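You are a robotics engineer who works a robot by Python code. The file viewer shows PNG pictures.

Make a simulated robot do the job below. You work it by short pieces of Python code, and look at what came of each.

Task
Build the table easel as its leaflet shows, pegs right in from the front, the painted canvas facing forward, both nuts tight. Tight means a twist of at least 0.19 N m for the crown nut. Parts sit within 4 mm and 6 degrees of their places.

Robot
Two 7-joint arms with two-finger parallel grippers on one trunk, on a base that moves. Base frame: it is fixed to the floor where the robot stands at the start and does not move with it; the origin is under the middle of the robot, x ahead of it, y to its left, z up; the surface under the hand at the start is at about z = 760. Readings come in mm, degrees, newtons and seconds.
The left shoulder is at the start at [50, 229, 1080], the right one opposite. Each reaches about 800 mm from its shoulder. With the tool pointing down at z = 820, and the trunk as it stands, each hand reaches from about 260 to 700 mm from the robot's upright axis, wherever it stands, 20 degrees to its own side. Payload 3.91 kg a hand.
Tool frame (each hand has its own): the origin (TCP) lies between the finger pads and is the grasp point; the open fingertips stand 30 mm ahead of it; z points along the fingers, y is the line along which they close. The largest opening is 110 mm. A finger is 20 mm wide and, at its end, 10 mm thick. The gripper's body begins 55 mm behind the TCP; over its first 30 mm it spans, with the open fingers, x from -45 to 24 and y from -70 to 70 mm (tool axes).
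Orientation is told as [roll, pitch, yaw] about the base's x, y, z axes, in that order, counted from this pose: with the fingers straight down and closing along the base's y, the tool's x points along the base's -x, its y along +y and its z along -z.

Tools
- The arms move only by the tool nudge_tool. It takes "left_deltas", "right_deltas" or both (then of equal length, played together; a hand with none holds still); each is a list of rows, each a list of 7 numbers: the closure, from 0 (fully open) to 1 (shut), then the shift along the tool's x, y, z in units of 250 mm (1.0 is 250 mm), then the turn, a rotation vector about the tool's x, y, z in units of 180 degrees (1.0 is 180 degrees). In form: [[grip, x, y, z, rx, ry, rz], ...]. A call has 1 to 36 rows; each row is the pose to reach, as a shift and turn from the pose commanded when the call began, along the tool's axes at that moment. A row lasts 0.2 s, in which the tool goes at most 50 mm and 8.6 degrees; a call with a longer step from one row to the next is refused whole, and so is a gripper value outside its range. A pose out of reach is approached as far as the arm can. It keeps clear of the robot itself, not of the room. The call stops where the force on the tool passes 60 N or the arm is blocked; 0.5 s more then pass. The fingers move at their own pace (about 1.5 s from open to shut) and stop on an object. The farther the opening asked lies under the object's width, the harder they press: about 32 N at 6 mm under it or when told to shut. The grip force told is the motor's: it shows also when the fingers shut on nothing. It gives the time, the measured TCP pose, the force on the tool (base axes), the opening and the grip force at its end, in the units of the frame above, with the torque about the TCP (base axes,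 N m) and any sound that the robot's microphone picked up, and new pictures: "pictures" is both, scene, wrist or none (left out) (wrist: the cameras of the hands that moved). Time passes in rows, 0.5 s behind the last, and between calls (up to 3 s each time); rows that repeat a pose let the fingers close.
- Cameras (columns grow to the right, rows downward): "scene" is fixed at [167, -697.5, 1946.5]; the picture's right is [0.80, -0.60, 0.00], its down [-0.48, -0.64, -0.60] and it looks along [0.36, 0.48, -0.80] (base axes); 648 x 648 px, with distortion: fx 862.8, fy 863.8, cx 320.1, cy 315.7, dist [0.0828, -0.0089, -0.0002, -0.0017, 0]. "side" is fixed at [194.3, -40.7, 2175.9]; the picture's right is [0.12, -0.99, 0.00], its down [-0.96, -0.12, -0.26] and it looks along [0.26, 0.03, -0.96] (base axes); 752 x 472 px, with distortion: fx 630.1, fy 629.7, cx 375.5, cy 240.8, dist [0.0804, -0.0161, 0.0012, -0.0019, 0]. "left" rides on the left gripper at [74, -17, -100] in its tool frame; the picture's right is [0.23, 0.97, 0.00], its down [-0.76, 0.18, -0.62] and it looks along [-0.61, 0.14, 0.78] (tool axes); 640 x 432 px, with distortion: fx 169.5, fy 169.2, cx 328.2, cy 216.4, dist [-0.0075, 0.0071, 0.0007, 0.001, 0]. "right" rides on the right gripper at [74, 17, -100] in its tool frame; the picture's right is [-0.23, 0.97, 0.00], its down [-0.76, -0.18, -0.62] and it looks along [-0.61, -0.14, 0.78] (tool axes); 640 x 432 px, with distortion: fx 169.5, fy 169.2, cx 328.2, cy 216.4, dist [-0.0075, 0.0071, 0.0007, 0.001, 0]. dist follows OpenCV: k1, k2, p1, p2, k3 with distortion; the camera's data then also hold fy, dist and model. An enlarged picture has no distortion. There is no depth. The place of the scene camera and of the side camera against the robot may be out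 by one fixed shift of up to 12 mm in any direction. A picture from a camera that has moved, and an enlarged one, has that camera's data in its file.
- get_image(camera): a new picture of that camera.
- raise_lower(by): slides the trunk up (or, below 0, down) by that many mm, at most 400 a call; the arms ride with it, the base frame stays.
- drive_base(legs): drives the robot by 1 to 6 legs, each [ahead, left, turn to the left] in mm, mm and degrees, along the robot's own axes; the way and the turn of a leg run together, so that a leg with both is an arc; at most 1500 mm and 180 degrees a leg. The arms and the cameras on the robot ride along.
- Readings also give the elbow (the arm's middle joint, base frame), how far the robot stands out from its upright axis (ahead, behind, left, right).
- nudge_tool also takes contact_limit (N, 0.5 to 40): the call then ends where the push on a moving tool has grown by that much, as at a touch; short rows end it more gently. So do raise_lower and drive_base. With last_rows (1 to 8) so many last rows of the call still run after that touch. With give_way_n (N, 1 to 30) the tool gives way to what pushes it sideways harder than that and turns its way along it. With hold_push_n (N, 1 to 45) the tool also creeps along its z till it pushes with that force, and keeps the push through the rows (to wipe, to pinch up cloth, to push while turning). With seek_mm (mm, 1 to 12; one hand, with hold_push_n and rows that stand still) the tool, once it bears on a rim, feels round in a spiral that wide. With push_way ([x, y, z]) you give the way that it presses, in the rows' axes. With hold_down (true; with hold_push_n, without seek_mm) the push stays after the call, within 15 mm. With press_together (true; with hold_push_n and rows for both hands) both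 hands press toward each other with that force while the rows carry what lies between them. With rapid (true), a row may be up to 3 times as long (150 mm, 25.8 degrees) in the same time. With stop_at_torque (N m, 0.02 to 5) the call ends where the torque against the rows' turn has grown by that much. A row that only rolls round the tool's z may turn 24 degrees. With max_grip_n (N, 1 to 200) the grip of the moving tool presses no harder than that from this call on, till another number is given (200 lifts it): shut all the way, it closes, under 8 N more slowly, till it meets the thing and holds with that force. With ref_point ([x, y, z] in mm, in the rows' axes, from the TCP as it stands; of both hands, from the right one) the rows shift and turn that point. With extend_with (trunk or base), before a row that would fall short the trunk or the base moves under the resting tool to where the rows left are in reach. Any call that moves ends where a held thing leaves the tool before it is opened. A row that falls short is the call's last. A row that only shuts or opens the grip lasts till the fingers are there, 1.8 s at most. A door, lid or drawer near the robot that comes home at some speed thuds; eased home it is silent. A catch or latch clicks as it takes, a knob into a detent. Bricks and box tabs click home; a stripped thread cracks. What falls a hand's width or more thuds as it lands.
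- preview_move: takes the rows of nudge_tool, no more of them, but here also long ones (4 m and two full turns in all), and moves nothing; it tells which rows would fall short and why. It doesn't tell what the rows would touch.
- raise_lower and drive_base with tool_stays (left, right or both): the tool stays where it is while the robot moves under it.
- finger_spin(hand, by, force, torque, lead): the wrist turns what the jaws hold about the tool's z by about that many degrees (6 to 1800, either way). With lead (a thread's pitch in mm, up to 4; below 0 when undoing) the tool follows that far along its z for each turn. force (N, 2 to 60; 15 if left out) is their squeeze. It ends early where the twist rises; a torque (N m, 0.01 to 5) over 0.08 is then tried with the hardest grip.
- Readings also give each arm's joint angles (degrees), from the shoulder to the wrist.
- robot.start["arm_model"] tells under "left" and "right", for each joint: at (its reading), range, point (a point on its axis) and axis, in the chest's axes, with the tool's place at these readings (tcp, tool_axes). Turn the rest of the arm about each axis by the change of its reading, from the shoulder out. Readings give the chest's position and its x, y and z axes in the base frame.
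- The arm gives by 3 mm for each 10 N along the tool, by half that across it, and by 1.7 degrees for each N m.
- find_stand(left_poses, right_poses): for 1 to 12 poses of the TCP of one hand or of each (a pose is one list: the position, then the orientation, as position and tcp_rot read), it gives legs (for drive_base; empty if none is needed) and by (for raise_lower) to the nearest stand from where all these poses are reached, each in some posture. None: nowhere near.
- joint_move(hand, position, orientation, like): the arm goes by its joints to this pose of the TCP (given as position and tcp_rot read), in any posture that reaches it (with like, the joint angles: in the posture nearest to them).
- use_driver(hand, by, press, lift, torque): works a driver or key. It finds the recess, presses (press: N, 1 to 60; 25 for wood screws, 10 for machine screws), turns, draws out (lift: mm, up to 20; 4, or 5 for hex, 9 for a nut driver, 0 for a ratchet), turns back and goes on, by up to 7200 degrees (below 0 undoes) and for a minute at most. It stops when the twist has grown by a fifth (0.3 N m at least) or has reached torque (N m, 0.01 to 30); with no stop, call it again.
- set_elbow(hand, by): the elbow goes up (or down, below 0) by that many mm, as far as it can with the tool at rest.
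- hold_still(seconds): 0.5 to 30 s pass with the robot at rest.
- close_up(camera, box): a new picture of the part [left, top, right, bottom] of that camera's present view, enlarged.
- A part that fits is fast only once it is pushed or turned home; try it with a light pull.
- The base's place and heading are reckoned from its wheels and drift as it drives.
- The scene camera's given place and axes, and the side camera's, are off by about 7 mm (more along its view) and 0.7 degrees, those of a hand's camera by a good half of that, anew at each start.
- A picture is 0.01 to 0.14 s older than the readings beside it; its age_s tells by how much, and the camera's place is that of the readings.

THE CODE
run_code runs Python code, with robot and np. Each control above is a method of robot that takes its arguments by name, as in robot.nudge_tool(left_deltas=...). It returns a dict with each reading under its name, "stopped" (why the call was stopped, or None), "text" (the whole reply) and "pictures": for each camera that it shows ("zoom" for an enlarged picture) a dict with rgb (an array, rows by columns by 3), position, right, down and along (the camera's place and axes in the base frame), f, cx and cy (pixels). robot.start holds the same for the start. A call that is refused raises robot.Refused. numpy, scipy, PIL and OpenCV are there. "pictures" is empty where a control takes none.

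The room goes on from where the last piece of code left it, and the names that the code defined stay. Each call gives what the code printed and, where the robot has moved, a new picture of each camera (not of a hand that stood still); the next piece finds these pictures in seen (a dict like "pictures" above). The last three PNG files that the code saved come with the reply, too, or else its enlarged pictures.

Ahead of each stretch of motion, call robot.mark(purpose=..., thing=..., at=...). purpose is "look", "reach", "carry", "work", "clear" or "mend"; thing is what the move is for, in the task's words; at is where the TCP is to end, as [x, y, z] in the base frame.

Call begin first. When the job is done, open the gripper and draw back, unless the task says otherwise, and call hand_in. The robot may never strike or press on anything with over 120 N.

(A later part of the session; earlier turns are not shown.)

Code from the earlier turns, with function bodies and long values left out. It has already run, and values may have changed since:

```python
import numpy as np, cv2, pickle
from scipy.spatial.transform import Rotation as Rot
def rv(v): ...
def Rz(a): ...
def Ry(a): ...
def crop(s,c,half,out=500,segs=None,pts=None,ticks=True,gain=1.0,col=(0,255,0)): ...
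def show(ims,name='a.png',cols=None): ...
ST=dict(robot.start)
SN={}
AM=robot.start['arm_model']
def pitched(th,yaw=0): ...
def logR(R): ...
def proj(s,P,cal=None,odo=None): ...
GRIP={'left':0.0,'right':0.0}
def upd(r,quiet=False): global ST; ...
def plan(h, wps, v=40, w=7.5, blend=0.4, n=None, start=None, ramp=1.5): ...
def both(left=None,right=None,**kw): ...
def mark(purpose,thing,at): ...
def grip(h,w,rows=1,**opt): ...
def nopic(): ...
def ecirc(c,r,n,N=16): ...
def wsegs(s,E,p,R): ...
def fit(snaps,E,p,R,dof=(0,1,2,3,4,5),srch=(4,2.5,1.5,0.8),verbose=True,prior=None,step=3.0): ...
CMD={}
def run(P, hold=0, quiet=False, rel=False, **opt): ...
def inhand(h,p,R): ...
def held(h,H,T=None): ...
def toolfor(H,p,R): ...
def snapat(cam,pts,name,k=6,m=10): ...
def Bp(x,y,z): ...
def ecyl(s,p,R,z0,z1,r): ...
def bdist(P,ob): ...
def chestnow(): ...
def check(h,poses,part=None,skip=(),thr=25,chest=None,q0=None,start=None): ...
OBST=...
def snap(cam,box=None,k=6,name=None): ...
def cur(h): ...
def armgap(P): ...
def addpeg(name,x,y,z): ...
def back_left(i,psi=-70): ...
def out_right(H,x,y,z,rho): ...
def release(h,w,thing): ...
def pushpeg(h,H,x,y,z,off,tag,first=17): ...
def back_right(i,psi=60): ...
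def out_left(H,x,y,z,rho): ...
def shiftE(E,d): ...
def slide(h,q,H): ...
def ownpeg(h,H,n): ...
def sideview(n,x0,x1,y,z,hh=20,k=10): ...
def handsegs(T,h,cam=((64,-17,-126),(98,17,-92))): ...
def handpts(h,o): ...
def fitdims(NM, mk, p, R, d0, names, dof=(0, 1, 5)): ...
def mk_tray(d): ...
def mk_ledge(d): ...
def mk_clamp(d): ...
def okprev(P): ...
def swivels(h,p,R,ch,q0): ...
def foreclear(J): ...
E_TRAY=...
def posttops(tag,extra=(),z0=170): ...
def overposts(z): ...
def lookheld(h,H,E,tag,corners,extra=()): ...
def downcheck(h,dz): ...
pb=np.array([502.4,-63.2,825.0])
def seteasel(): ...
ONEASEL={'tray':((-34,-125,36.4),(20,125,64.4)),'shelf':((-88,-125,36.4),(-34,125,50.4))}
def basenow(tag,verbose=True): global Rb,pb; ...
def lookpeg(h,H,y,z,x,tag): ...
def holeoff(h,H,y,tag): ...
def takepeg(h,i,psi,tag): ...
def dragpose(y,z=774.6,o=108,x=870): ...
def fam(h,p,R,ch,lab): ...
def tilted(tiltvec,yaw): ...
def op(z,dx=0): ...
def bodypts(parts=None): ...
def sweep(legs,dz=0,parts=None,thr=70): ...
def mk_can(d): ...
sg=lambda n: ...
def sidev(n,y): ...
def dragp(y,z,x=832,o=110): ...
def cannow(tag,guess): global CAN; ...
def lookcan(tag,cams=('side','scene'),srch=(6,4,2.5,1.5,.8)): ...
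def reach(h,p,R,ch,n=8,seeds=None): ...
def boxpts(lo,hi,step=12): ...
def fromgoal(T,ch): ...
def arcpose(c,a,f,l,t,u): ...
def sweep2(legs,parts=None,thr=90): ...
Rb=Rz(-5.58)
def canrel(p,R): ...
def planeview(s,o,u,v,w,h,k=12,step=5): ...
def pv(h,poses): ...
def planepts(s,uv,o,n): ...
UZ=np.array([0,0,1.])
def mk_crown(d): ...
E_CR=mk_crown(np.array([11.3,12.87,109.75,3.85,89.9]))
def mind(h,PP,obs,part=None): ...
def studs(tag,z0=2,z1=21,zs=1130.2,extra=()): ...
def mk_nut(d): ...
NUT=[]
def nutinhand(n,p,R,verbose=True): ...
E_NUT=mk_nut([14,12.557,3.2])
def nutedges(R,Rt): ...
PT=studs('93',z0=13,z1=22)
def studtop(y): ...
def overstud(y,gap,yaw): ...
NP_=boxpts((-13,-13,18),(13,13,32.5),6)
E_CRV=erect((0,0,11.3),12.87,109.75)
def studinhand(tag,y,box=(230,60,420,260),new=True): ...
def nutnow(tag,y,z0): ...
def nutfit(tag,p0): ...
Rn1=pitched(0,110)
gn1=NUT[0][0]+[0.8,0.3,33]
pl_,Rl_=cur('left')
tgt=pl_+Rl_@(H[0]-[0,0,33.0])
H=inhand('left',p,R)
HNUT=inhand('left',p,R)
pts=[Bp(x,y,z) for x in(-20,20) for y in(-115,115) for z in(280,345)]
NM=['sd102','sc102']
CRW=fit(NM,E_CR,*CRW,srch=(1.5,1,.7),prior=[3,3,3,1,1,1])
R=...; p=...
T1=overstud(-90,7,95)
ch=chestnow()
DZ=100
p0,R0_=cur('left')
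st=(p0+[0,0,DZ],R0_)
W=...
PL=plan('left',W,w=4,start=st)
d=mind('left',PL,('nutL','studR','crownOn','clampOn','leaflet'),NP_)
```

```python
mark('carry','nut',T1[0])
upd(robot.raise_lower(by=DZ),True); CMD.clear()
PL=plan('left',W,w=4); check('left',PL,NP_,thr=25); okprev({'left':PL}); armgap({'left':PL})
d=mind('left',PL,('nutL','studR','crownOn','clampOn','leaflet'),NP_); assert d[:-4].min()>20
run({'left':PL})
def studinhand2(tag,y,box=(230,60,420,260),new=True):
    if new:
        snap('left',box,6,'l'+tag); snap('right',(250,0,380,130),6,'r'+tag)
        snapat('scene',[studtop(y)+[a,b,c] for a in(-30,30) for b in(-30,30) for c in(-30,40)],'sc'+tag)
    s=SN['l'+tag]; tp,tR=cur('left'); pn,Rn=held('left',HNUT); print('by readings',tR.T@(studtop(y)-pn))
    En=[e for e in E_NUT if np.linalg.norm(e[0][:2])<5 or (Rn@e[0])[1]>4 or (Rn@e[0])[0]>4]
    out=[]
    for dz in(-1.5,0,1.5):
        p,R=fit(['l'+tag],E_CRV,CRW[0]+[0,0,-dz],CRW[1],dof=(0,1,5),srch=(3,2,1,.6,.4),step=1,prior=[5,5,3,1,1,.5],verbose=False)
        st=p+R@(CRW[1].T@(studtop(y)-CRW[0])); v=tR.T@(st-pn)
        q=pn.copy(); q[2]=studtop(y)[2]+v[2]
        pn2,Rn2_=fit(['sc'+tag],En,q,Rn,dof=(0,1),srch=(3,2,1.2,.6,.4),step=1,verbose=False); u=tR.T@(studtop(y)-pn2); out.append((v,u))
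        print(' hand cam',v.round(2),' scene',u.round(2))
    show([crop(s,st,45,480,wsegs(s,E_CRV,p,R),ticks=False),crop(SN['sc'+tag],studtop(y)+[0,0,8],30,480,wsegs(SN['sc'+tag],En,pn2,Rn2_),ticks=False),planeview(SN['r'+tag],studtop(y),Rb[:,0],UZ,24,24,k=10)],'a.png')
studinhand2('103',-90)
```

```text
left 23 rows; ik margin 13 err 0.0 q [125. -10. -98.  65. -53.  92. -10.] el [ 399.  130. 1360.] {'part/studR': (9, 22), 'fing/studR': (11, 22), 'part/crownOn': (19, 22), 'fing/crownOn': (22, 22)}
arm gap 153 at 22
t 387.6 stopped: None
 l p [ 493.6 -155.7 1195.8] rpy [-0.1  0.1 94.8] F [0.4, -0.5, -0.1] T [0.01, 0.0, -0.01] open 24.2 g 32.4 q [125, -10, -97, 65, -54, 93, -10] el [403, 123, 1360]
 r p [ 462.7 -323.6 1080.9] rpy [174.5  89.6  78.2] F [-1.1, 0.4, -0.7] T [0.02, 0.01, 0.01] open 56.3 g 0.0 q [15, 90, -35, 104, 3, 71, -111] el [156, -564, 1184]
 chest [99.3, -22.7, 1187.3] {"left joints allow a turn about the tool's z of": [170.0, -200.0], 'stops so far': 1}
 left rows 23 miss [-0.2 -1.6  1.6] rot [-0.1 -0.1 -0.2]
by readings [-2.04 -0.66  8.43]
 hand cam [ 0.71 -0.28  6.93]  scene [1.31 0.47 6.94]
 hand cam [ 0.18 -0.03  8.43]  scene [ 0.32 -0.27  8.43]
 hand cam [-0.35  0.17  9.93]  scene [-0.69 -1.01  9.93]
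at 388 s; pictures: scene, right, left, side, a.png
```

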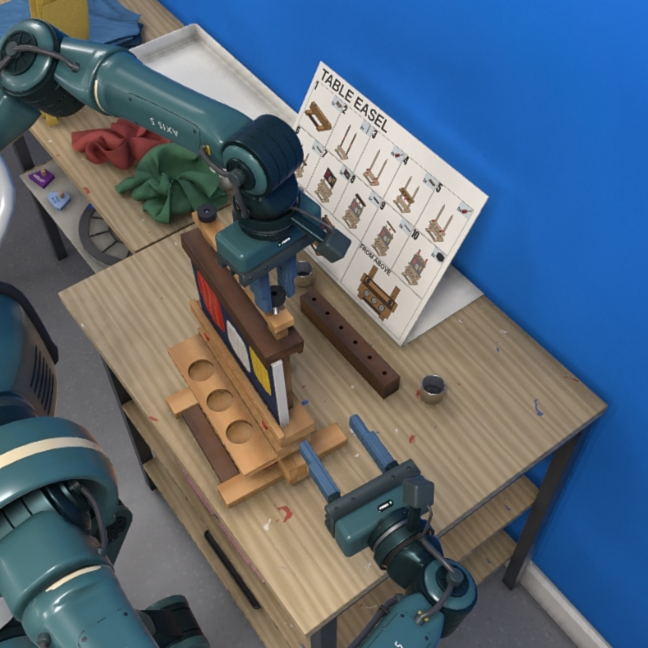

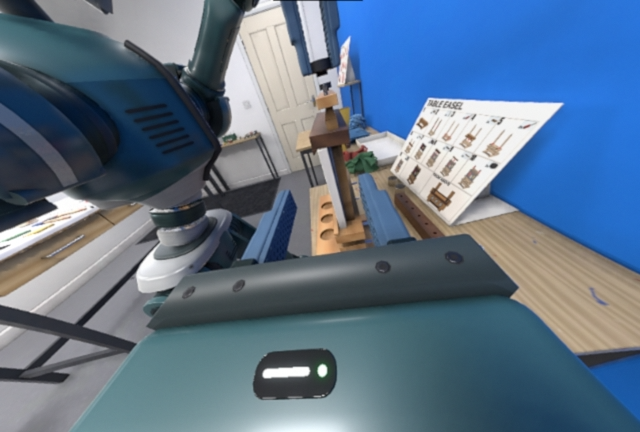

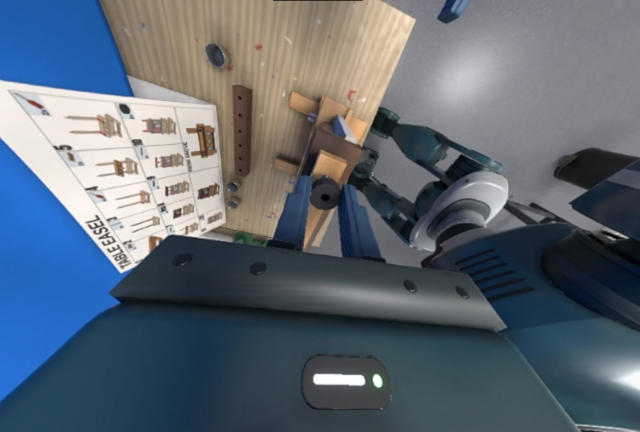

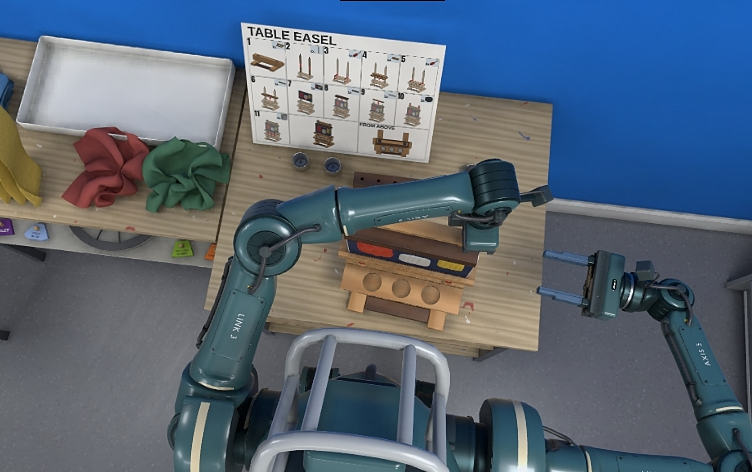

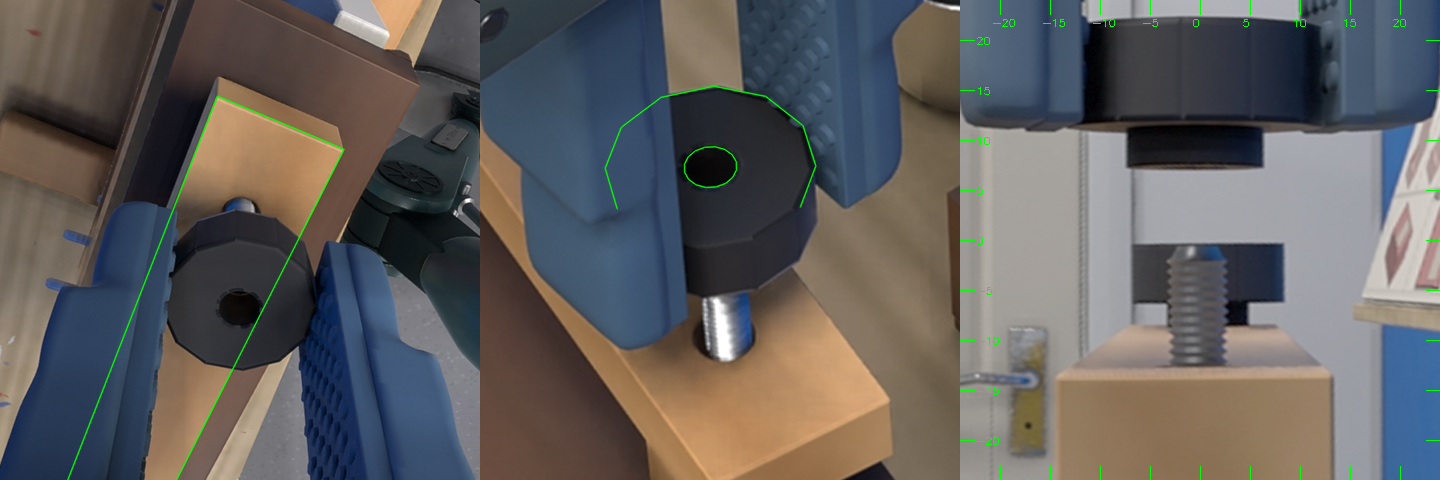

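```python
pl_,Rl_=cur('left'); dv=Rl_@[0.65,0,0]
PL=plan('left',[(pl_+dv+[0,0,-4],Rl_,0,2),(pl_+dv+[0,0,-12],Rl_,0,2),(pl_+dv+[0,0,-19],Rl_,0,1.0)],w=2,blend=0.1); print(len(PL))
mark('carry','nut',pl_+dv+[0,0,-16]); run({'left':PL},rel=True,contact_limit=2.5)
studinhand2('104',-90)
```

```text
15
t 390.5 stopped: stopped in row 12 (left hand): the force on the tool changed by as much as was asked; the commanded pose now lies on the row's line, as far along as the tool got
 l p [ 493.5 -153.4 1179.2] rpy [-0.2  0.1 94.8] F [1.3, 0.0, -0.2] T [-0.04, -0.1, -0.01] open 24.2 g 31.7 q [124, -10, -98, 67, -55, 91, -9] el [404, 129, 1351]
 r p [ 462.8 -323.5 1080.9] rpy [174.3  89.7  78. ] F [0.0, -0.2, 0.3] T [-0.01, 0.0, -0.01] open 56.3 g 0.1 q [15, 90, -35, 104, 3, 71, -111] el [156, -564, 1184]
 chest [99.4, -22.6, 1187.3] {"left joints allow a turn about the tool's z of": [170.0, -200.0], 'stops so far': 1, 'stopped in row 12 (left hand)': "the force on the tool changed by as much as was asked; the commanded pose now lies on the row's line, as far along as the tool got"}
 left rows 15 miss [0.2 3.3 2.6] rot [ 0.  -0.1 -0. ]
by readings [-0.28 -1.19 -8.24]
 hand cam [ 1.3  -0.09 -9.74]  scene [ 1.94  0.3  -9.74]
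 hand cam [ 0.72  0.1  -8.24]  scene [ 0.96 -0.41 -8.24]
 hand cam [ 0.13  0.34 -6.74]  scene [-0.01 -1.15 -6.74]
at 391 s; pictures: scene, left, side, a.png
```

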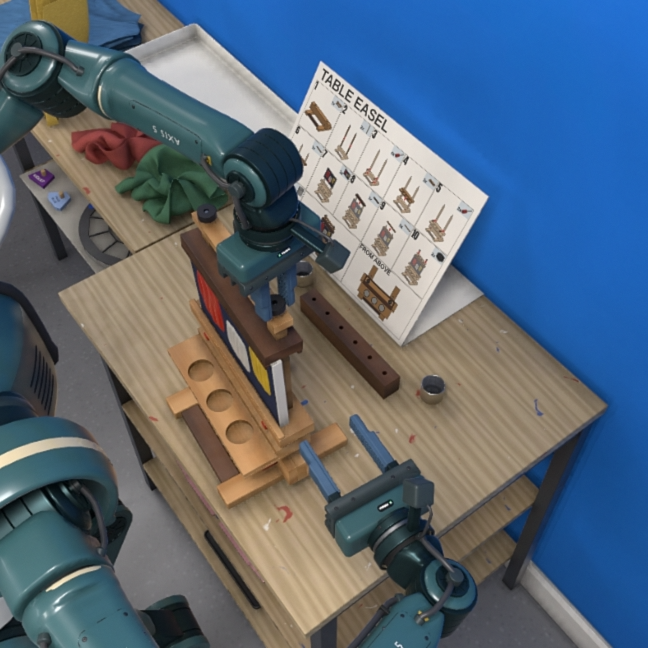

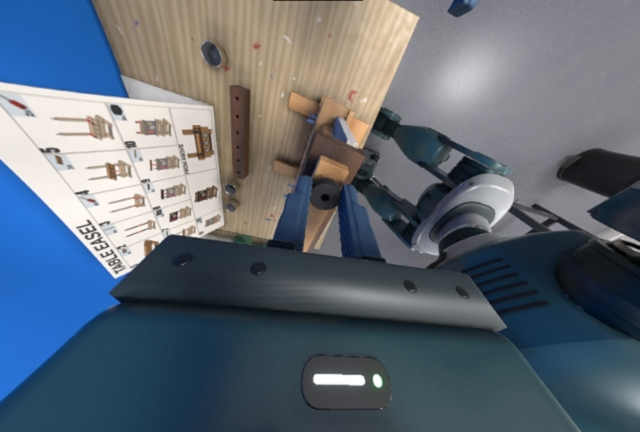

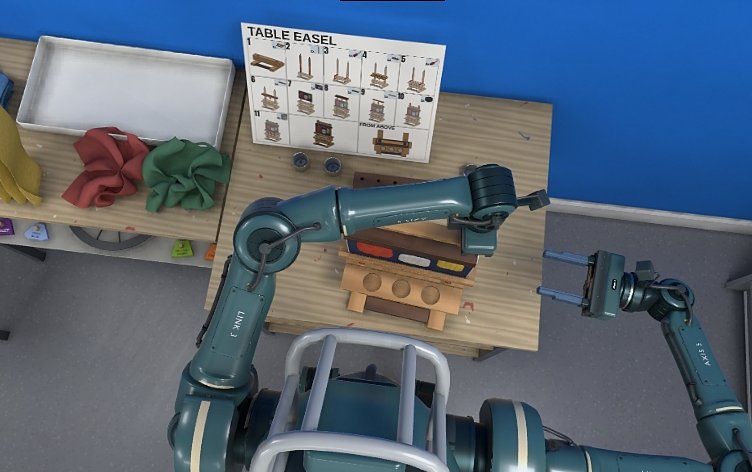

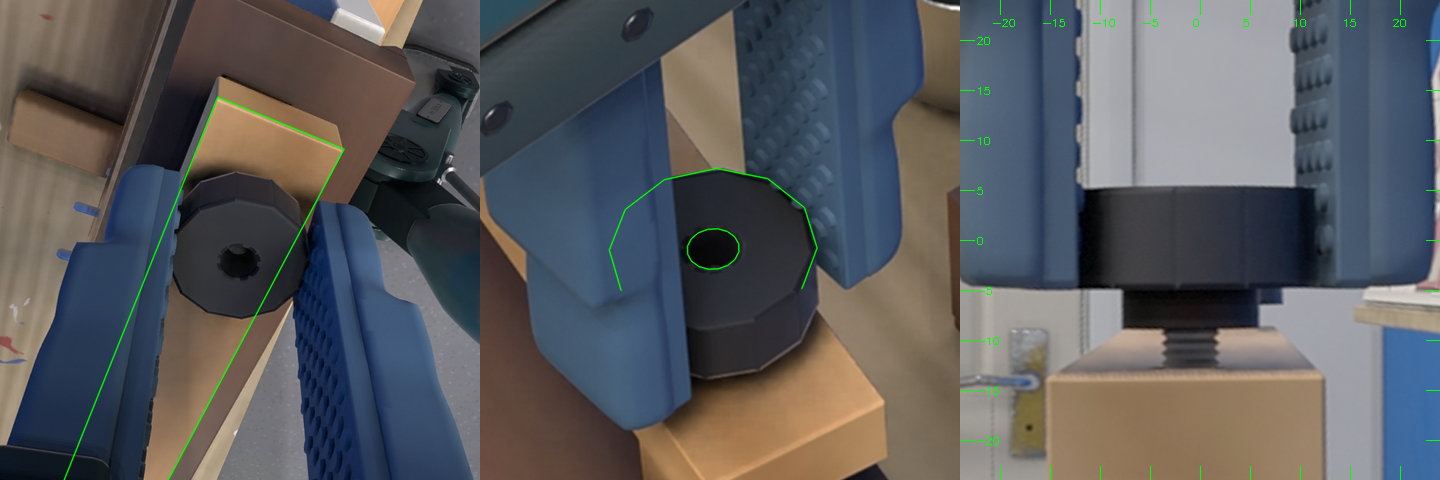

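```python
mark('work','nut',cur('left')[0]+[0,0,-4])
r=robot.finger_spin(hand='left',by=1800,force=15,torque=0.28,lead=1.0); print(r['stopped']); print([l for l in r['text'].split('\n') if not l.startswith(('right_','chest','stands','robot x'))]); upd(r,True); CMD.clear()
GRIP['left']=1-ST['left_opening']/110
pn=nutnow('105',-90,1142.3); print(cur('left')[0],ST['left_tcp_rot'])
snap('right',(250,0,400,260),6,'r105')
show([planeview(SN['r105'],studtop(-90),Rb[:,0],UZ,30,26,k=12)],'b.png')
```

```text
None
['t: 448.9', 'left_position: [492.5, -159.4, 1176.4]', 'left_tcp_rot: [0.5, -0.3, -56.2]', 'left_ft_force: [0.3, -0.3, 0.8]', 'left_mean force: [0.07, 0.27, 0.21]', 'left_wrist_torque: [-0.02, 0.0, -0.01]', 'left_opening: 37.6', 'left_gripper_force: 0.0', 'left_joint angles: [105.6, -11.1, -73.9, 68.0, -80.7, 107.5, -152.5]', 'left_elbow: [439.0, 119.9, 1272.0]', 'trunk travel left (down, up): [-407.0, 96.0]', 'stops so far: 1', 'fingers rolled: 1050.0', 'strokes: 7']
nut underside z 1144.3 over crown 2.2
[ 494.01 -152.94 1176.41] [0.5, -0.3, -56.2]
at 449 s; pictures: scene, left, side, a.png, b.png
```

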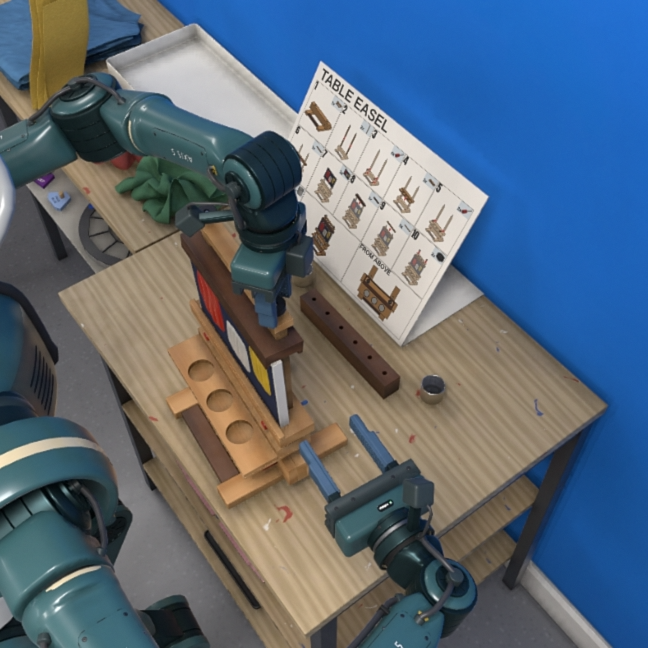

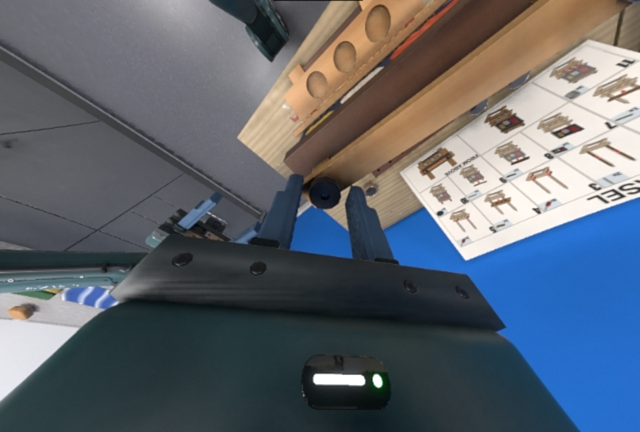

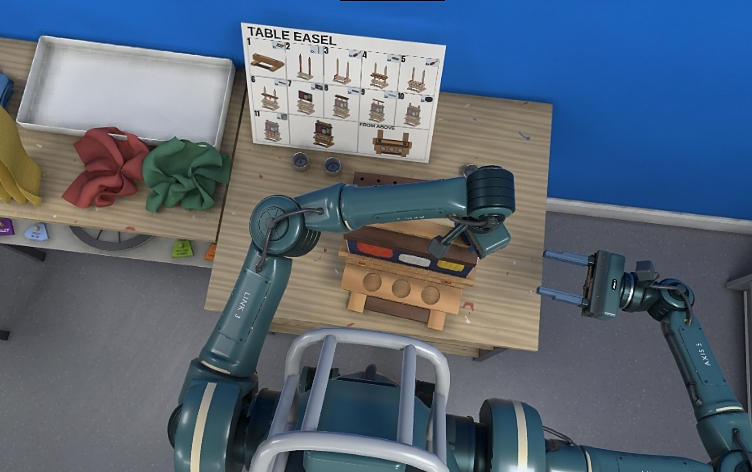

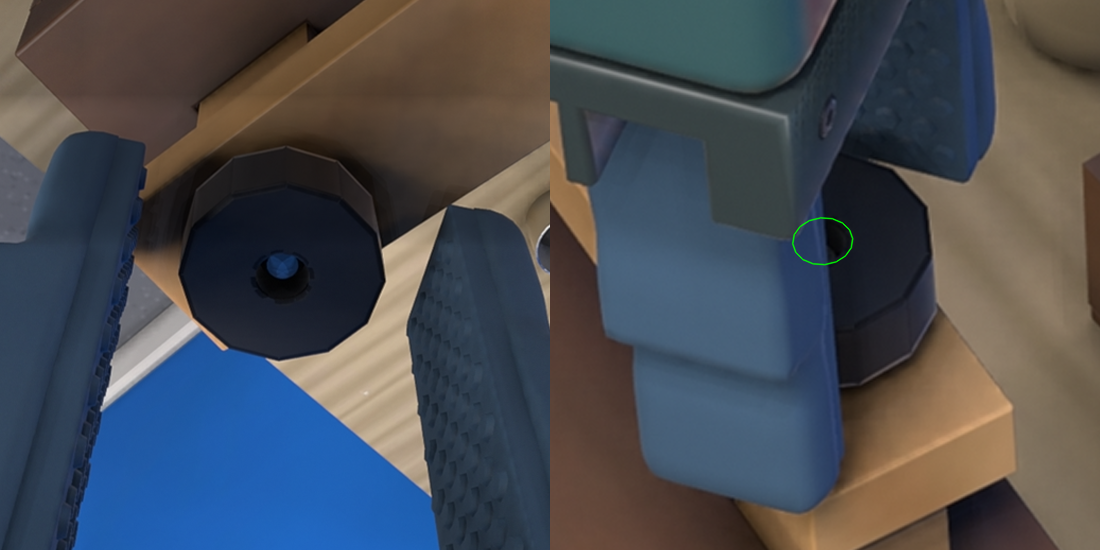

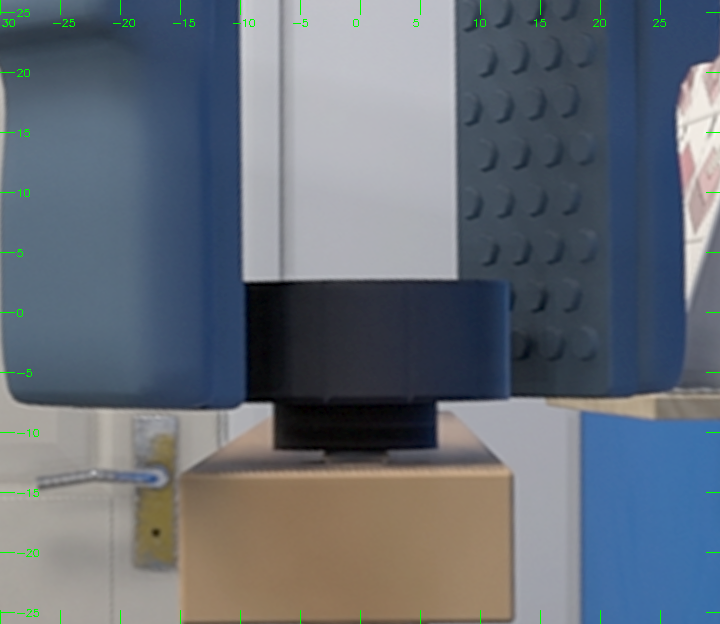

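```python
_=nutfit('105',np.r_[studtop(-90)[:2],1143.3])
mark('work','nut',cur('left')[0]+[0,0,-1])
r=robot.finger_spin(hand='left',by=900,force=15,torque=0.28,lead=1.0); print(r['stopped']); print([l for l in r['text'].split('\n') if not l.startswith(('right_','chest','stands','robot x'))]); upd(r,True); CMD.clear()
GRIP['left']=1-ST['left_opening']/110
pn=nutnow('106',-90,1142.3); print(cur('left')[0],ST['left_tcp_rot'])
snap('right',(250,0,400,260),6,'r106')
show([planeview(SN['r106'],studtop(-90),Rb[:,0],UZ,30,26,k=12)],'b.png')
```

```text
[ 0.8  -0.43 33.23] [ 493.5  -152.46 1143.17] -0.4
[ 0.82 -0.43 33.2 ] [ 493.49 -152.45 1143.2 ] -0.2
[ 0.74 -0.41 33.3 ] [ 493.56 -152.51 1143.11] 28.8
fit p [ 494.04 -154.2  1144.32] eul [ 0.    0.   44.03] {'sc105': (45, 0.16)}
the twist at the wrist rose to the torque asked for
['t: 491.4', 'left_position: [492.6, -159.8, 1174.8]', 'left_tcp_rot: [0.1, -0.7, 116.7]', 'left_ft_force: [-0.4, 0.1, 0.0]', 'left_mean force: [0.16, -0.26, -0.19]', 'left_wrist_torque: [-0.02, -0.02, 0.0]', 'left_opening: 36.5', 'left_gripper_force: 0.0', 'left_joint angles: [111.8, -10.2, -82.8, 66.8, -71.0, 101.7, 18.1]', 'left_elbow: [430.8, 123.0, 1302.1]', 'trunk travel left (down, up): [-407.0, 96.0]', 'stops so far: 1', 'fingers rolled: 403.0', 'strokes: 5', 'stopped: the twist at the wrist rose to the torque asked for']
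nut underside z 1143.16 over crown 1.06
[ 494.19 -154.49 1175.06] [0.1, -0.7, 116.7]
at 491 s; pictures: scene, left, side, a.png, b.png
```

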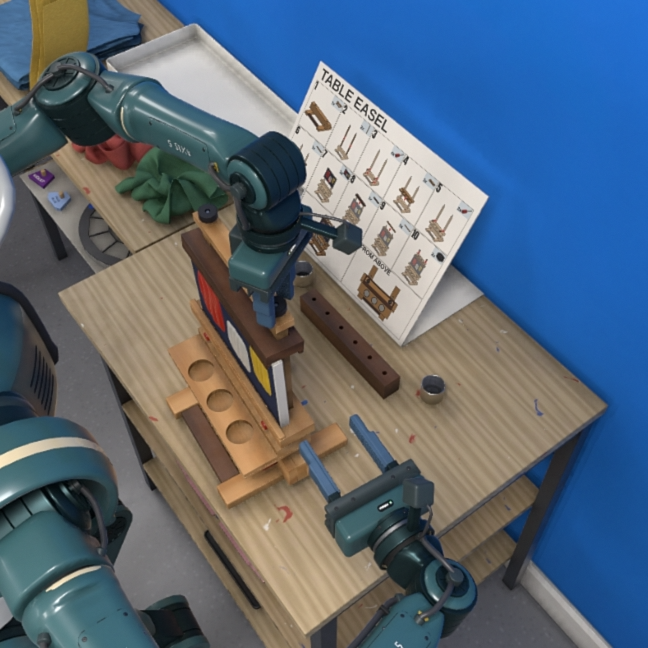

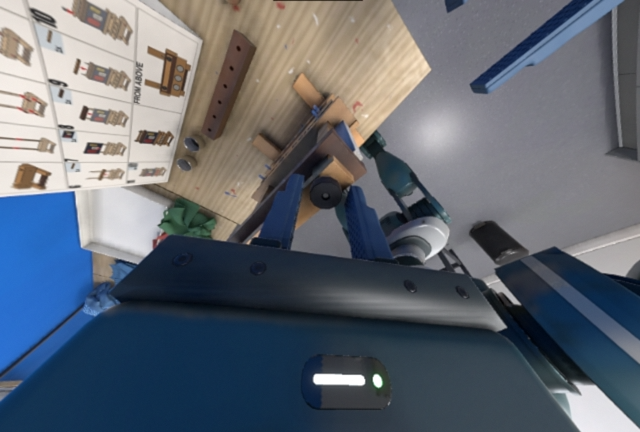

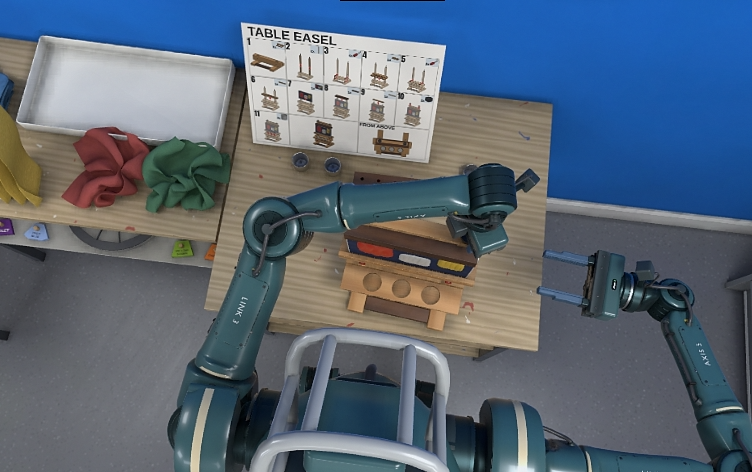

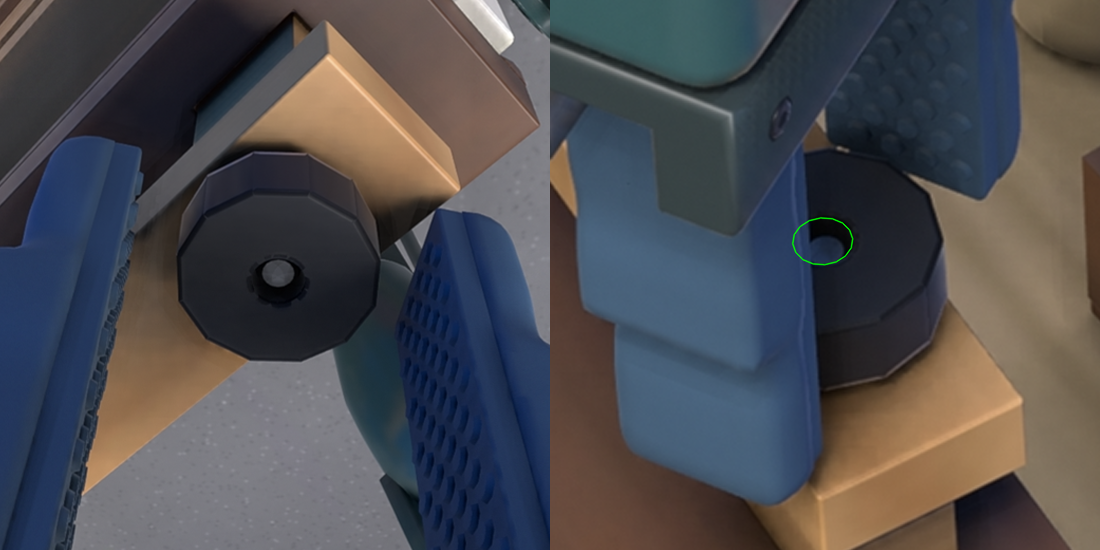

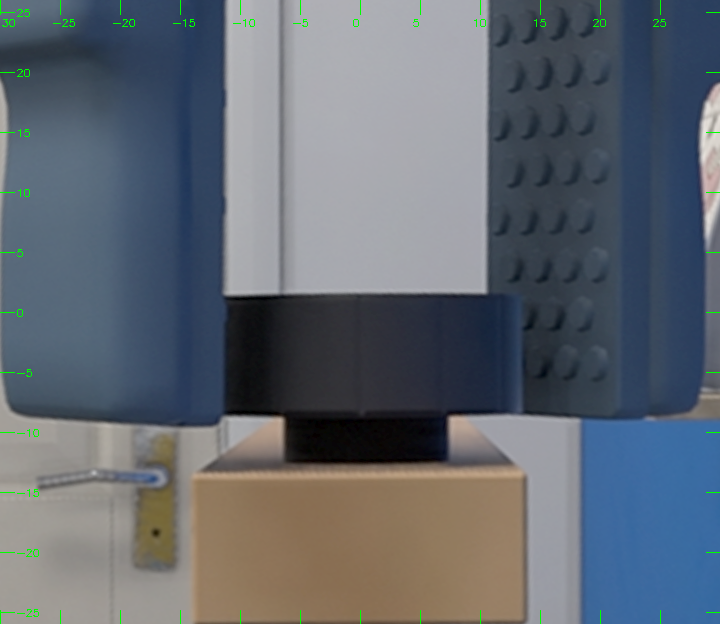

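```python
ONEASEL['nutR']=((-14.5,-104,317),(12,-77,331.5)); seteasel()
CUP0=[(731.7,208.3),(729,132.3),(751.8,-190.4)]
snapat('side',[[x,y,z] for x in(705,760) for y in(105,235) for z in(760,795)],'sd107'); snapat('scene',[[x,y,z] for x in(725,780) for y in(-215,-165) for z in(760,795)],'sc107')
def mk_cup(d): return ecirc((0,0,d[0]),d[1],UZ,32)
CUP=[]
for c,NM in zip(CUP0,(['sd107','sd84','sc85','sc78'],['sd107','sd84','sc85','sc78'],['sd79','sc107','sc79','sd74','sd82','r73'])):
    NM=[n for n in NM if (lambda uv,s:(20<uv[0]<s.rgb.shape[1]-20) and (20<uv[1]<s.rgb.shape[0]-20))(np.ravel(proj(SN[n],np.array([*c,793.]))),SN[n])]
    p,R=np.array([*c,760.7]),np.eye(3); print(NM)
    for sr in(2,1,.6):
        p,R=fit(NM,{n:ecyl(SN[n],p,R,4,29,19)+ecirc((0,0,33),19,UZ,32) for n in NM},p,R,dof=(0,1),srch=(sr,),step=1.5,verbose=sr<1)
    CUP.append((p,R))
print([k for k in SN if k.startswith('sd')][-40:])
show([crop(SN[n],CUP[i][0]+[0,0,18],32,380,wsegs(SN[n],ecyl(SN[n],*CUP[i],0,33,19)+ecirc((0,0,33),19,UZ,32)+ecirc((0,0,0),19,UZ,32),*CUP[i]),ticks=False) for i,n in((0,'sd107'),(0,'sc85'),(1,'sd107'),(1,'sc85'),(2,'r73'),(2,'sc107'))],'a.png',3)
```

```text
['sd107', 'sd84', 'sc85', 'sc78']
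fit p [731.47 208.42 760.7 ] eul [0. 0. 0.] {'sd107': (96, 0.1), 'sd84': (96, 0.12), 'sc85': (91, 0.39), 'sc78': (92, 0.35)}
['sd107', 'sd84', 'sc85', 'sc78']
fit p [728.95 132.25 760.7 ] eul [0. 0. 0.] {'sd107': (96, 0.15), 'sd84': (96, 0.14), 'sc85': (93, 0.35), 'sc78': (94, 0.42)}
['sc107', 'r73']
fit p [ 751.8  -191.39  760.7 ] eul [0. 0. 0.] {'sc107': (94, 0.32), 'r73': (90, 0.38)}
['sd36', 'sd36l', 'sd36t', 'sd37t', 'sd37', 'sd38', 'sd39', 'sd40', 'sd41', 'sd43', 'sd44', 'sd45', 'sd46', 'sd47', 'sd48', 'sd70', 'sd71', 'sd72', 'sd73', 'sd74', 'sd75', 'sd76', 'sd77', 'sd78', 'sd79', 'sd80', 'sd81', 'sd82', 'sd83', 'sd84', 'sd85', 'sd86', 'sd87', 'sd88', 'sd89', 'sd90', 'sd91', 'sd93', 'sd102', 'sd107']
at 491 s; pictures: a.png
```

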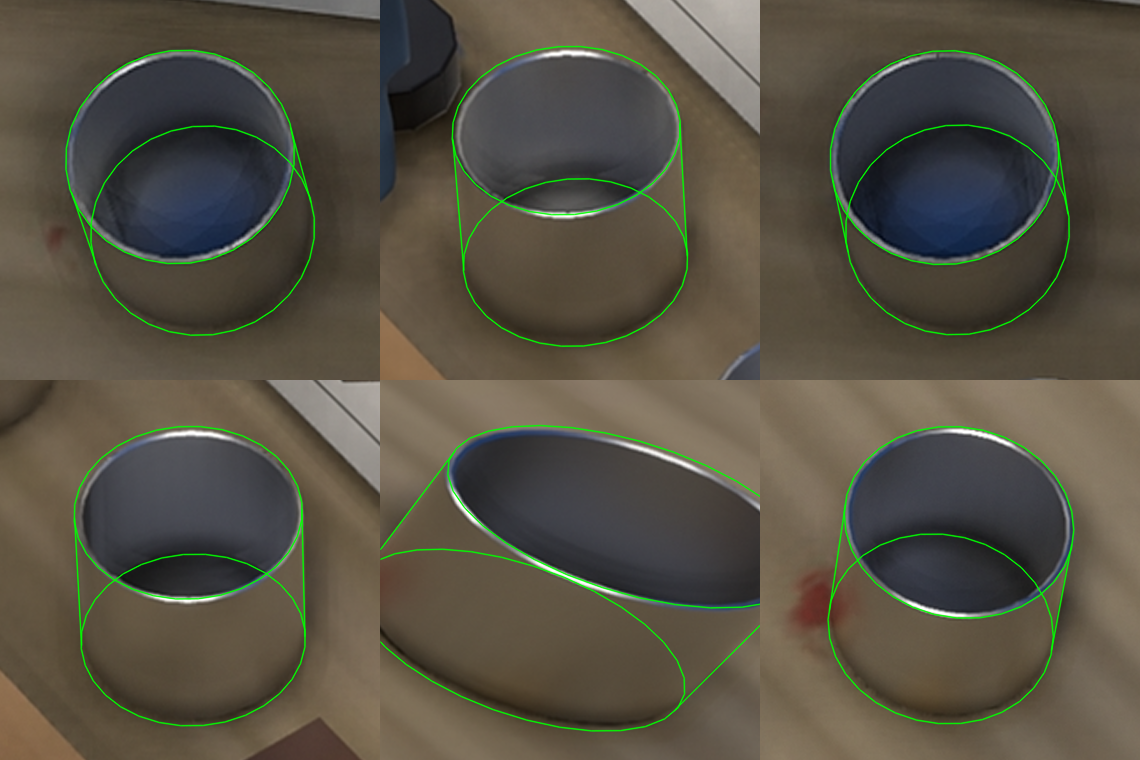

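```python
pts=[Bp(x,y,z) for x in(-95,-25) for y in(-130,130) for z in(30,100)]
snapat('side',pts,'sd108'); snapat('scene',pts,'sc108'); NM=['sd108','sc108']
REC=[]
for y in(62,0,-62):
    p,R=fit(NM,ecirc((0,0,0),20,UZ,32),Bp(-60.5,y,50.4),Rb,dof=(0,1,2),srch=(2.5,1.5,1,.6),step=1.5); REC.append(p); print(Rb.T@(p-pb))
E_SH=[e for e in E_TRAY if max(e[0][0],e[1][0])<-33]
pt,Rt=fit(NM,E_SH,Bp(0,0,36.4),Rb,srch=(2,1.2,.8),prior=[3,3,3,2,2,2]); print('tray',Rb.T@(pt-pb),np.degrees(logR(Rb.T@Rt)))
ov=lambda n: sum([wsegs(SN[n],ecirc((0,0,0),20,UZ,32)+ecirc((0,0,-10),20,UZ,32),p,Rt) for p in REC],[])
show([crop(SN[n],REC[1],110,720,ov(n),ticks=False) for n in NM],'a.png')
snap('right',(280,160,400,260),6,'r108')
```

```text
fit p [450.13   3.31 872.94] eul [ 0.    0.   -5.58] {'sd108': (64, 0.15), 'sc108': (64, 0.2)}
[-60.28  62.26  47.94]
fit p [444.06 -58.33 872.94] eul [ 0.    0.   -5.58] {'sd108': (64, 0.14), 'sc108': (64, 0.18)}
[-60.33   0.32  47.94]
fit p [ 438.02 -120.01  872.88] eul [ 0.    0.   -5.58] {'sd108': (64, 0.15), 'sc108': (64, 0.12)}
[-60.34 -61.66  47.88]
fit p [505.39 -64.33 861.5 ] eul [-0.09 -2.2  -5.65] {'sd108': (274, 0.09), 'sc108': (274, 0.09)}
tray [ 1.3   0.31 36.5 ] [-0.09 -2.2  -0.08]
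at 491 s; pictures: a.png
```

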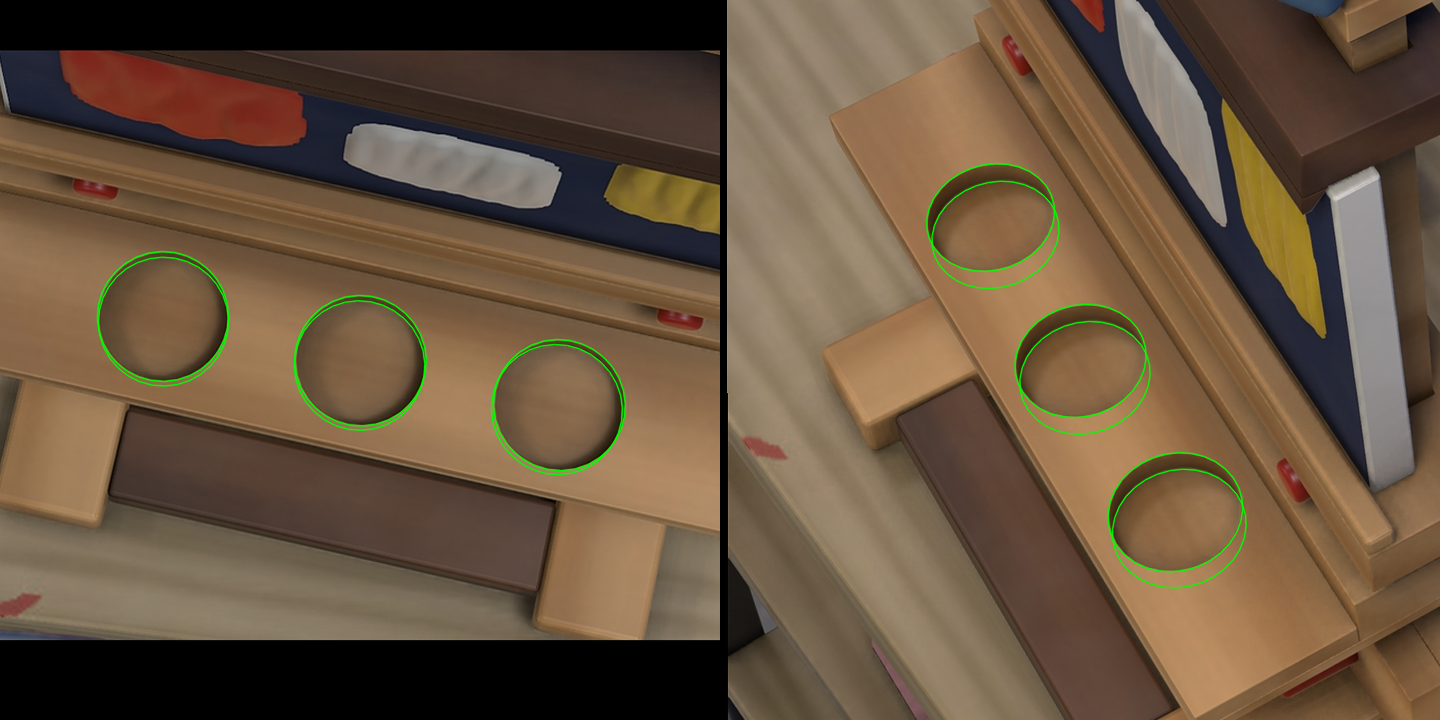

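```python
ch=chestnow(); print(ch)
def cupgrasp(c,th,yaw,hg=27,dz=21):
    R=pitched(th,yaw); return np.array(c,float)+[0,0,hg]-dz*R[:,2],R
RCUP=Rb@Ry(-2.2)
def lim(h,q):
    lo,hi=np.array(AM[h]['range']).T; return int(np.argmin(np.minimum(q-lo,hi-q)))+1
for th in(18,22,28):
    print('tilt',th)
    for h,c,k in(('left',CUP[0][0],0),('left',CUP[1][0],1),('right',CUP[2][0],2),('right',CUP[2][0],1)):
        g=cupgrasp(c,th,0); Hc=(g[1].T@(c-g[0]),g[1].T)
        T=toolfor(Hc,REC[k]-10*RCUP[:,2],RCUP); o=[]
        for z in(1187,1280):
            for TT in(g,T):
                m,q,J=reach(h,*TT,(ch[0],ch[1],z,ch[3]),n=8); o.append((z,round(m),None if q is None else (lim(h,q),int(q[3]),int(q[6]))))
        dd={kk:min((round(bdist(T[0]+v@T[1].T,OBST[ob]).min(),1),ob) for ob in('lip','canvasOn','clampOn','tray','shelf','pLhi','pRhi')) for kk,v in handpts(h,46).items()}
        print('  ',h,k,o,dd)
nopic()
```

```text
(np.float64(99.85986138279016), np.float64(-20.957977128519612), np.float64(1187.2999999999997), np.float64(-0.5123403674549648))
tilt 18
   left 0 [(1187, 31, (7, 58, -140)), (1187, 19, (4, 125, -73)), (1280, 20, (7, 36, -151)), (1280, 25, (5, 116, -74))] {'fing': (np.float64(2.6), 'shelf'), 'body': (np.float64(17.9), 'canvasOn'), 'cam': (np.float64(114.2), 'canvasOn')}
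   left 1 [(1187, 40, (7, 57, -132)), (1187, 27, (4, 116, -70)), (1280, 29, (7, 34, -143)), (1280, 29, (5, 108, -72))] {'fing': (np.float64(2.6), 'shelf'), 'body': (np.float64(18.0), 'canvasOn'), 'cam': (np.float64(114.3), 'canvasOn')}
   right 2 [(1187, 29, (7, 45, -142)), (1187, 10, (4, 133, 127)), (1280, -99, None), (1280, 20, (4, 124, -67))] {'fing': (np.float64(2.6), 'shelf'), 'body': (np.float64(18.0), 'canvasOn'), 'cam': (np.float64(114.3), 'canvasOn')}
   right 1 [(1187, 29, (7, 45, -142)), (1187, 19, (4, 125, -63)), (1280, -99, None), (1280, 26, (5, 116, -64))] {'fing': (np.float64(2.6), 'shelf'), 'body': (np.float64(18.0), 'canvasOn'), 'cam': (np.float64(114.3), 'canvasOn')}
tilt 22
   left 0 [(1187, 37, (7, 63, -134)), (1187, 17, (4, 127, -71)), (1280, 29, (7, 43, -143)), (1280, 20, (5, 117, -71))] {'fing': (np.float64(2.2), 'shelf'), 'body': (np.float64(24.0), 'canvasOn'), 'cam': (np.float64(123.2), 'canvasOn')}
   left 1 [(1187, 43, (7, 62, -129)), (1187, 25, (4, 118, -68)), (1280, 35, (2, 41, -133)), (1280, 23, (5, 109, -69))] {'fing': (np.float64(2.2), 'shelf'), 'body': (np.float64(24.1), 'canvasOn'), 'cam': (np.float64(123.2), 'canvasOn')}
   right 2 [(1187, 36, (7, 51, -135)), (1187, 8, (4, 135, 132)), (1280, 19, (7, 22, -152)), (1280, 17, (3, 125, 127))] {'fing': (np.float64(2.2), 'shelf'), 'body': (np.float64(24.1), 'canvasOn'), 'cam': (np.float64(123.3), 'canvasOn')}
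   right 1 [(1187, 36, (7, 51, -135)), (1187, 17, (4, 126, -60)), (1280, 19, (7, 22, -152)), (1280, 21, (5, 117, -62))] {'fing': (np.float64(2.2), 'shelf'), 'body': (np.float64(24.1), 'canvasOn'), 'cam': (np.float64(123.2), 'canvasOn')}
tilt 28
   left 0 [(1187, 39, (5, 68, -130)), (1187, 14, (4, 129, -67)), (1280, 38, (7, 50, -134)), (1280, 17, (3, 119, 126))] {'fing': (np.float64(1.7), 'shelf'), 'body': (np.float64(33.3), 'canvasOn'), 'cam': (np.float64(122.9), 'shelf')}
   left 1 [(1187, 38, (3, 67, -116)), (1187, 23, (4, 120, -64)), (1280, 36, (3, 48, -119)), (1280, 21, (3, 111, 126))] {'fing': (np.float64(1.7), 'shelf'), 'body': (np.float64(33.3), 'canvasOn'), 'cam': (np.float64(122.9), 'shelf')}
   right 2 [(1187, 40, (5, 58, -129)), (1187, 6, (4, 137, 137)), (1280, 33, (4, 35, -138)), (1280, 18, (4, 126, 129))] {'fing': (np.float64(1.7), 'shelf'), 'body': (np.float64(33.3), 'canvasOn'), 'cam': (np.float64(122.9), 'shelf')}
   right 1 [(1187, 40, (5, 58, -129)), (1187, 15, (4, 128, 143)), (1280, 33, (4, 35, -138)), (1280, 22, (3, 118, 131))] {'fing': (np.float64(1.7), 'shelf'), 'body': (np.float64(33.3), 'canvasOn'), 'cam': (np.float64(122.9), 'shelf')}
at 491 s; pictures: z.png
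```

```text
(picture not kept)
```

```python
TH=20; HG=28.5
gL=cupgrasp(CUP[1][0],TH,0,HG); gR=cupgrasp([751.8,-190.9,760.7],TH,0,HG)
pl_,Rl_=cur('left'); pr,Rr=cur('right')
def sl(A,B,u): return A@rv(u*logR(A.T@B)) if False else (Rot.from_matrix(A)*Rot.from_rotvec(u*Rot.from_matrix(A.T@B).as_rotvec())).as_matrix()
print(np.degrees(np.linalg.norm(logR(Rr.T@gR[1]))),np.degrees(np.linalg.norm(logR(Rl_.T@gL[1]))))
WL=[(pl_+[0,0,24],Rl_,38,14),(pl_+[55,35,36],sl(Rl_,gL[1],.1),44,32),(np.array([650,70,1130.]),sl(Rl_,gL[1],.5),52,42),(gL[0]+[-12,0,110],sl(Rl_,gL[1],.95),52,40),(gL[0]+[-3,0,40],gL[1],52,24),(gL[0],gL[1],52,10)]
WR=[(np.array([560,-340,1030.]),sl(Rr,gR[1],.4),54,40),(gR[0]+[-30,-35,110],sl(Rr,gR[1],.93),52,40),(gR[0]+[-3,0,40],gR[1],52,24),(gR[0],gR[1],52,10)]
P=both(left=WL,right=WR)
print({h:len(v) for h,v in P.items()})
check('left',P['left'],thr=40); check('right',P['right'],thr=50); okprev(P); armgap(P)
# reach on to the recesses
for h,g,c,k in(('right',gR,np.array([751.8,-190.9,760.7]),2),):
    Hc=(g[1].T@(c-g[0]),g[1].T); T=toolfor(Hc,REC[k]-10*RCUP[:,2],RCUP)
    pv(h,[(w[0],w[1]) for w in WR]+[(g[0]+[0,0,80],g[1]),((600,-300,960),g[1]),((430,-290,970),T[1]),(T[0]+[-5,0,45],T[1]),(T[0],T[1])])
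nopic()
```

```text
135.25052110049893 118.32213927869051
{'left': 26, 'right': 26}
left 26 rows; ik margin 12 err 0.0 q [  77.   21. -108.   60. -107.   51. -129.] el [ 441.  297. 1116.] {'fing/nutR': (0, 0), 'fing/crownOn': (5, 0), 'fing/cup2': (6, 23), 'fing/rack': (10, 25), 'fing/studR': (13, 0), 'fing/cup1': (16, 25), 'fing/table': (17, 25), 'fing/postR': (18, 0), 'fing/leaflet': (34, 25), 'fing/lfoot': (34, 25)}
right 26 rows; ik margin 20 err 0.0 q [  69.   18.  -89.   49. -115.   57. -142.] el [ 428. -328. 1079.] {'fing/cup3': (6, 23), 'fing/table': (17, 25), 'fing/rack': (19, 25), 'fing/apron': (41, 25)}
arm gap 137 at 0
right hand would fall short: row 7, 8 (row 7: joint 4 at its end (1 is at the shoulder); short by 10.0 mm and 0.0 degrees; another posture of the arm reaches the last pose; with extend_with the robot looks for a place from which the rows are in reach)
--
at 491 s; pictures: scene, side, z.png
```

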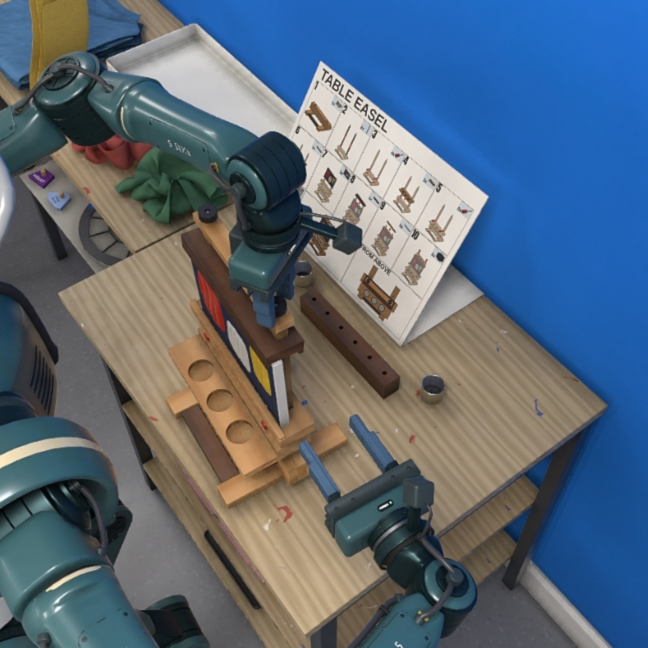

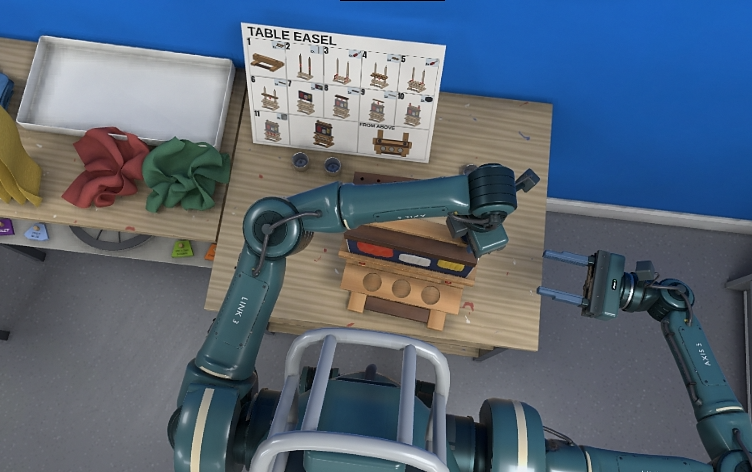

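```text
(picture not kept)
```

```python
WL[0]=(pl_+[0,0,24],Rl_,ST['left_opening'],14)
P=both(left=WL,right=WR); okprev(P)
mark('reach','cups',gL[0]); run(P)
def cupedges(NM,p,R,z0=4,z1=29): return {n:ecyl(SN[n],p,R,z0,z1,19)+ecirc((0,0,32.2),19,UZ,32) for n in NM}
def cupfit(NM,p,R,dof=(0,1),srch=(3,2,1,.6),**k):
    for sr in srch: p,R=fit(NM,cupedges(NM,p,R,**k),p,R,dof=dof,srch=(sr,),step=1.5,verbose=sr==srch[-1],prior=[5,5,5,3,3,3])
    return p,R
ims=[]
for h,c in(('left',CUP[1][0]),('right',np.array([751.8,-190.9,760.7]))):
    n=h[0]+'109'; snap(h,(250,130,400,260),6,n)
    p,R=cupfit([n],c,np.eye(3)); print(h,'cup in hand',cur(h)[1].T@(p+[0,0,HG]-cur(h)[0]))
    ims.append(crop(SN[n],p+[0,0,20],45,500,wsegs(SN[n],cupedges([n],p,R)[n],p,R),ticks=False))
show(ims,'a.png')
```

```text
t 496.9 stopped: None
 l p [723.6 132.4 808.4] rpy [ -0.3 -20.1   0. ] F [0.4, 0.0, 0.6] T [0.01, 0.0, 0.0] open 51.4 g 0.0 q [75, 21, -104, 60, -109, 52, -130] el [443, 291, 1110]
 r p [ 743.8 -190.3  809.3] rpy [ -0.  -19.9  -0.1] F [-0.2, 0.3, 0.3] T [-0.02, 0.01, 0.01] open 52.8 g 0.0 q [62, 17, -73, 49, -127, 62, -146] el [416, -329, 1052]
 chest [99.0, -22.9, 1187.6] {"left joints allow a turn about the tool's z of": [40.0, -330.0], "right joints allow a turn about the tool's z of": [330.0, -30.0], 'stops so far': 1}
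 left rows 26 miss [ 1.8  0.2 -0.5] rot [-0.3 -0.1 -0.1]
 right rows 26 miss [-0.8  0.6  0.4] rot [ 0.   0.1 -0.1]
fit p [730.38 131.44 760.7 ] eul [0. 0. 0.] {'l109': (94, 0.22)}
left cup in hand [ 0.09 -0.45 20.13]
fit p [ 751.97 -191.59  760.7 ] eul [0. 0. 0.] {'r109': (96, 0.15)}
right cup in hand [-0.77 -0.38 21.1 ]
at 497 s; pictures: scene, right, left, side, a.png
```

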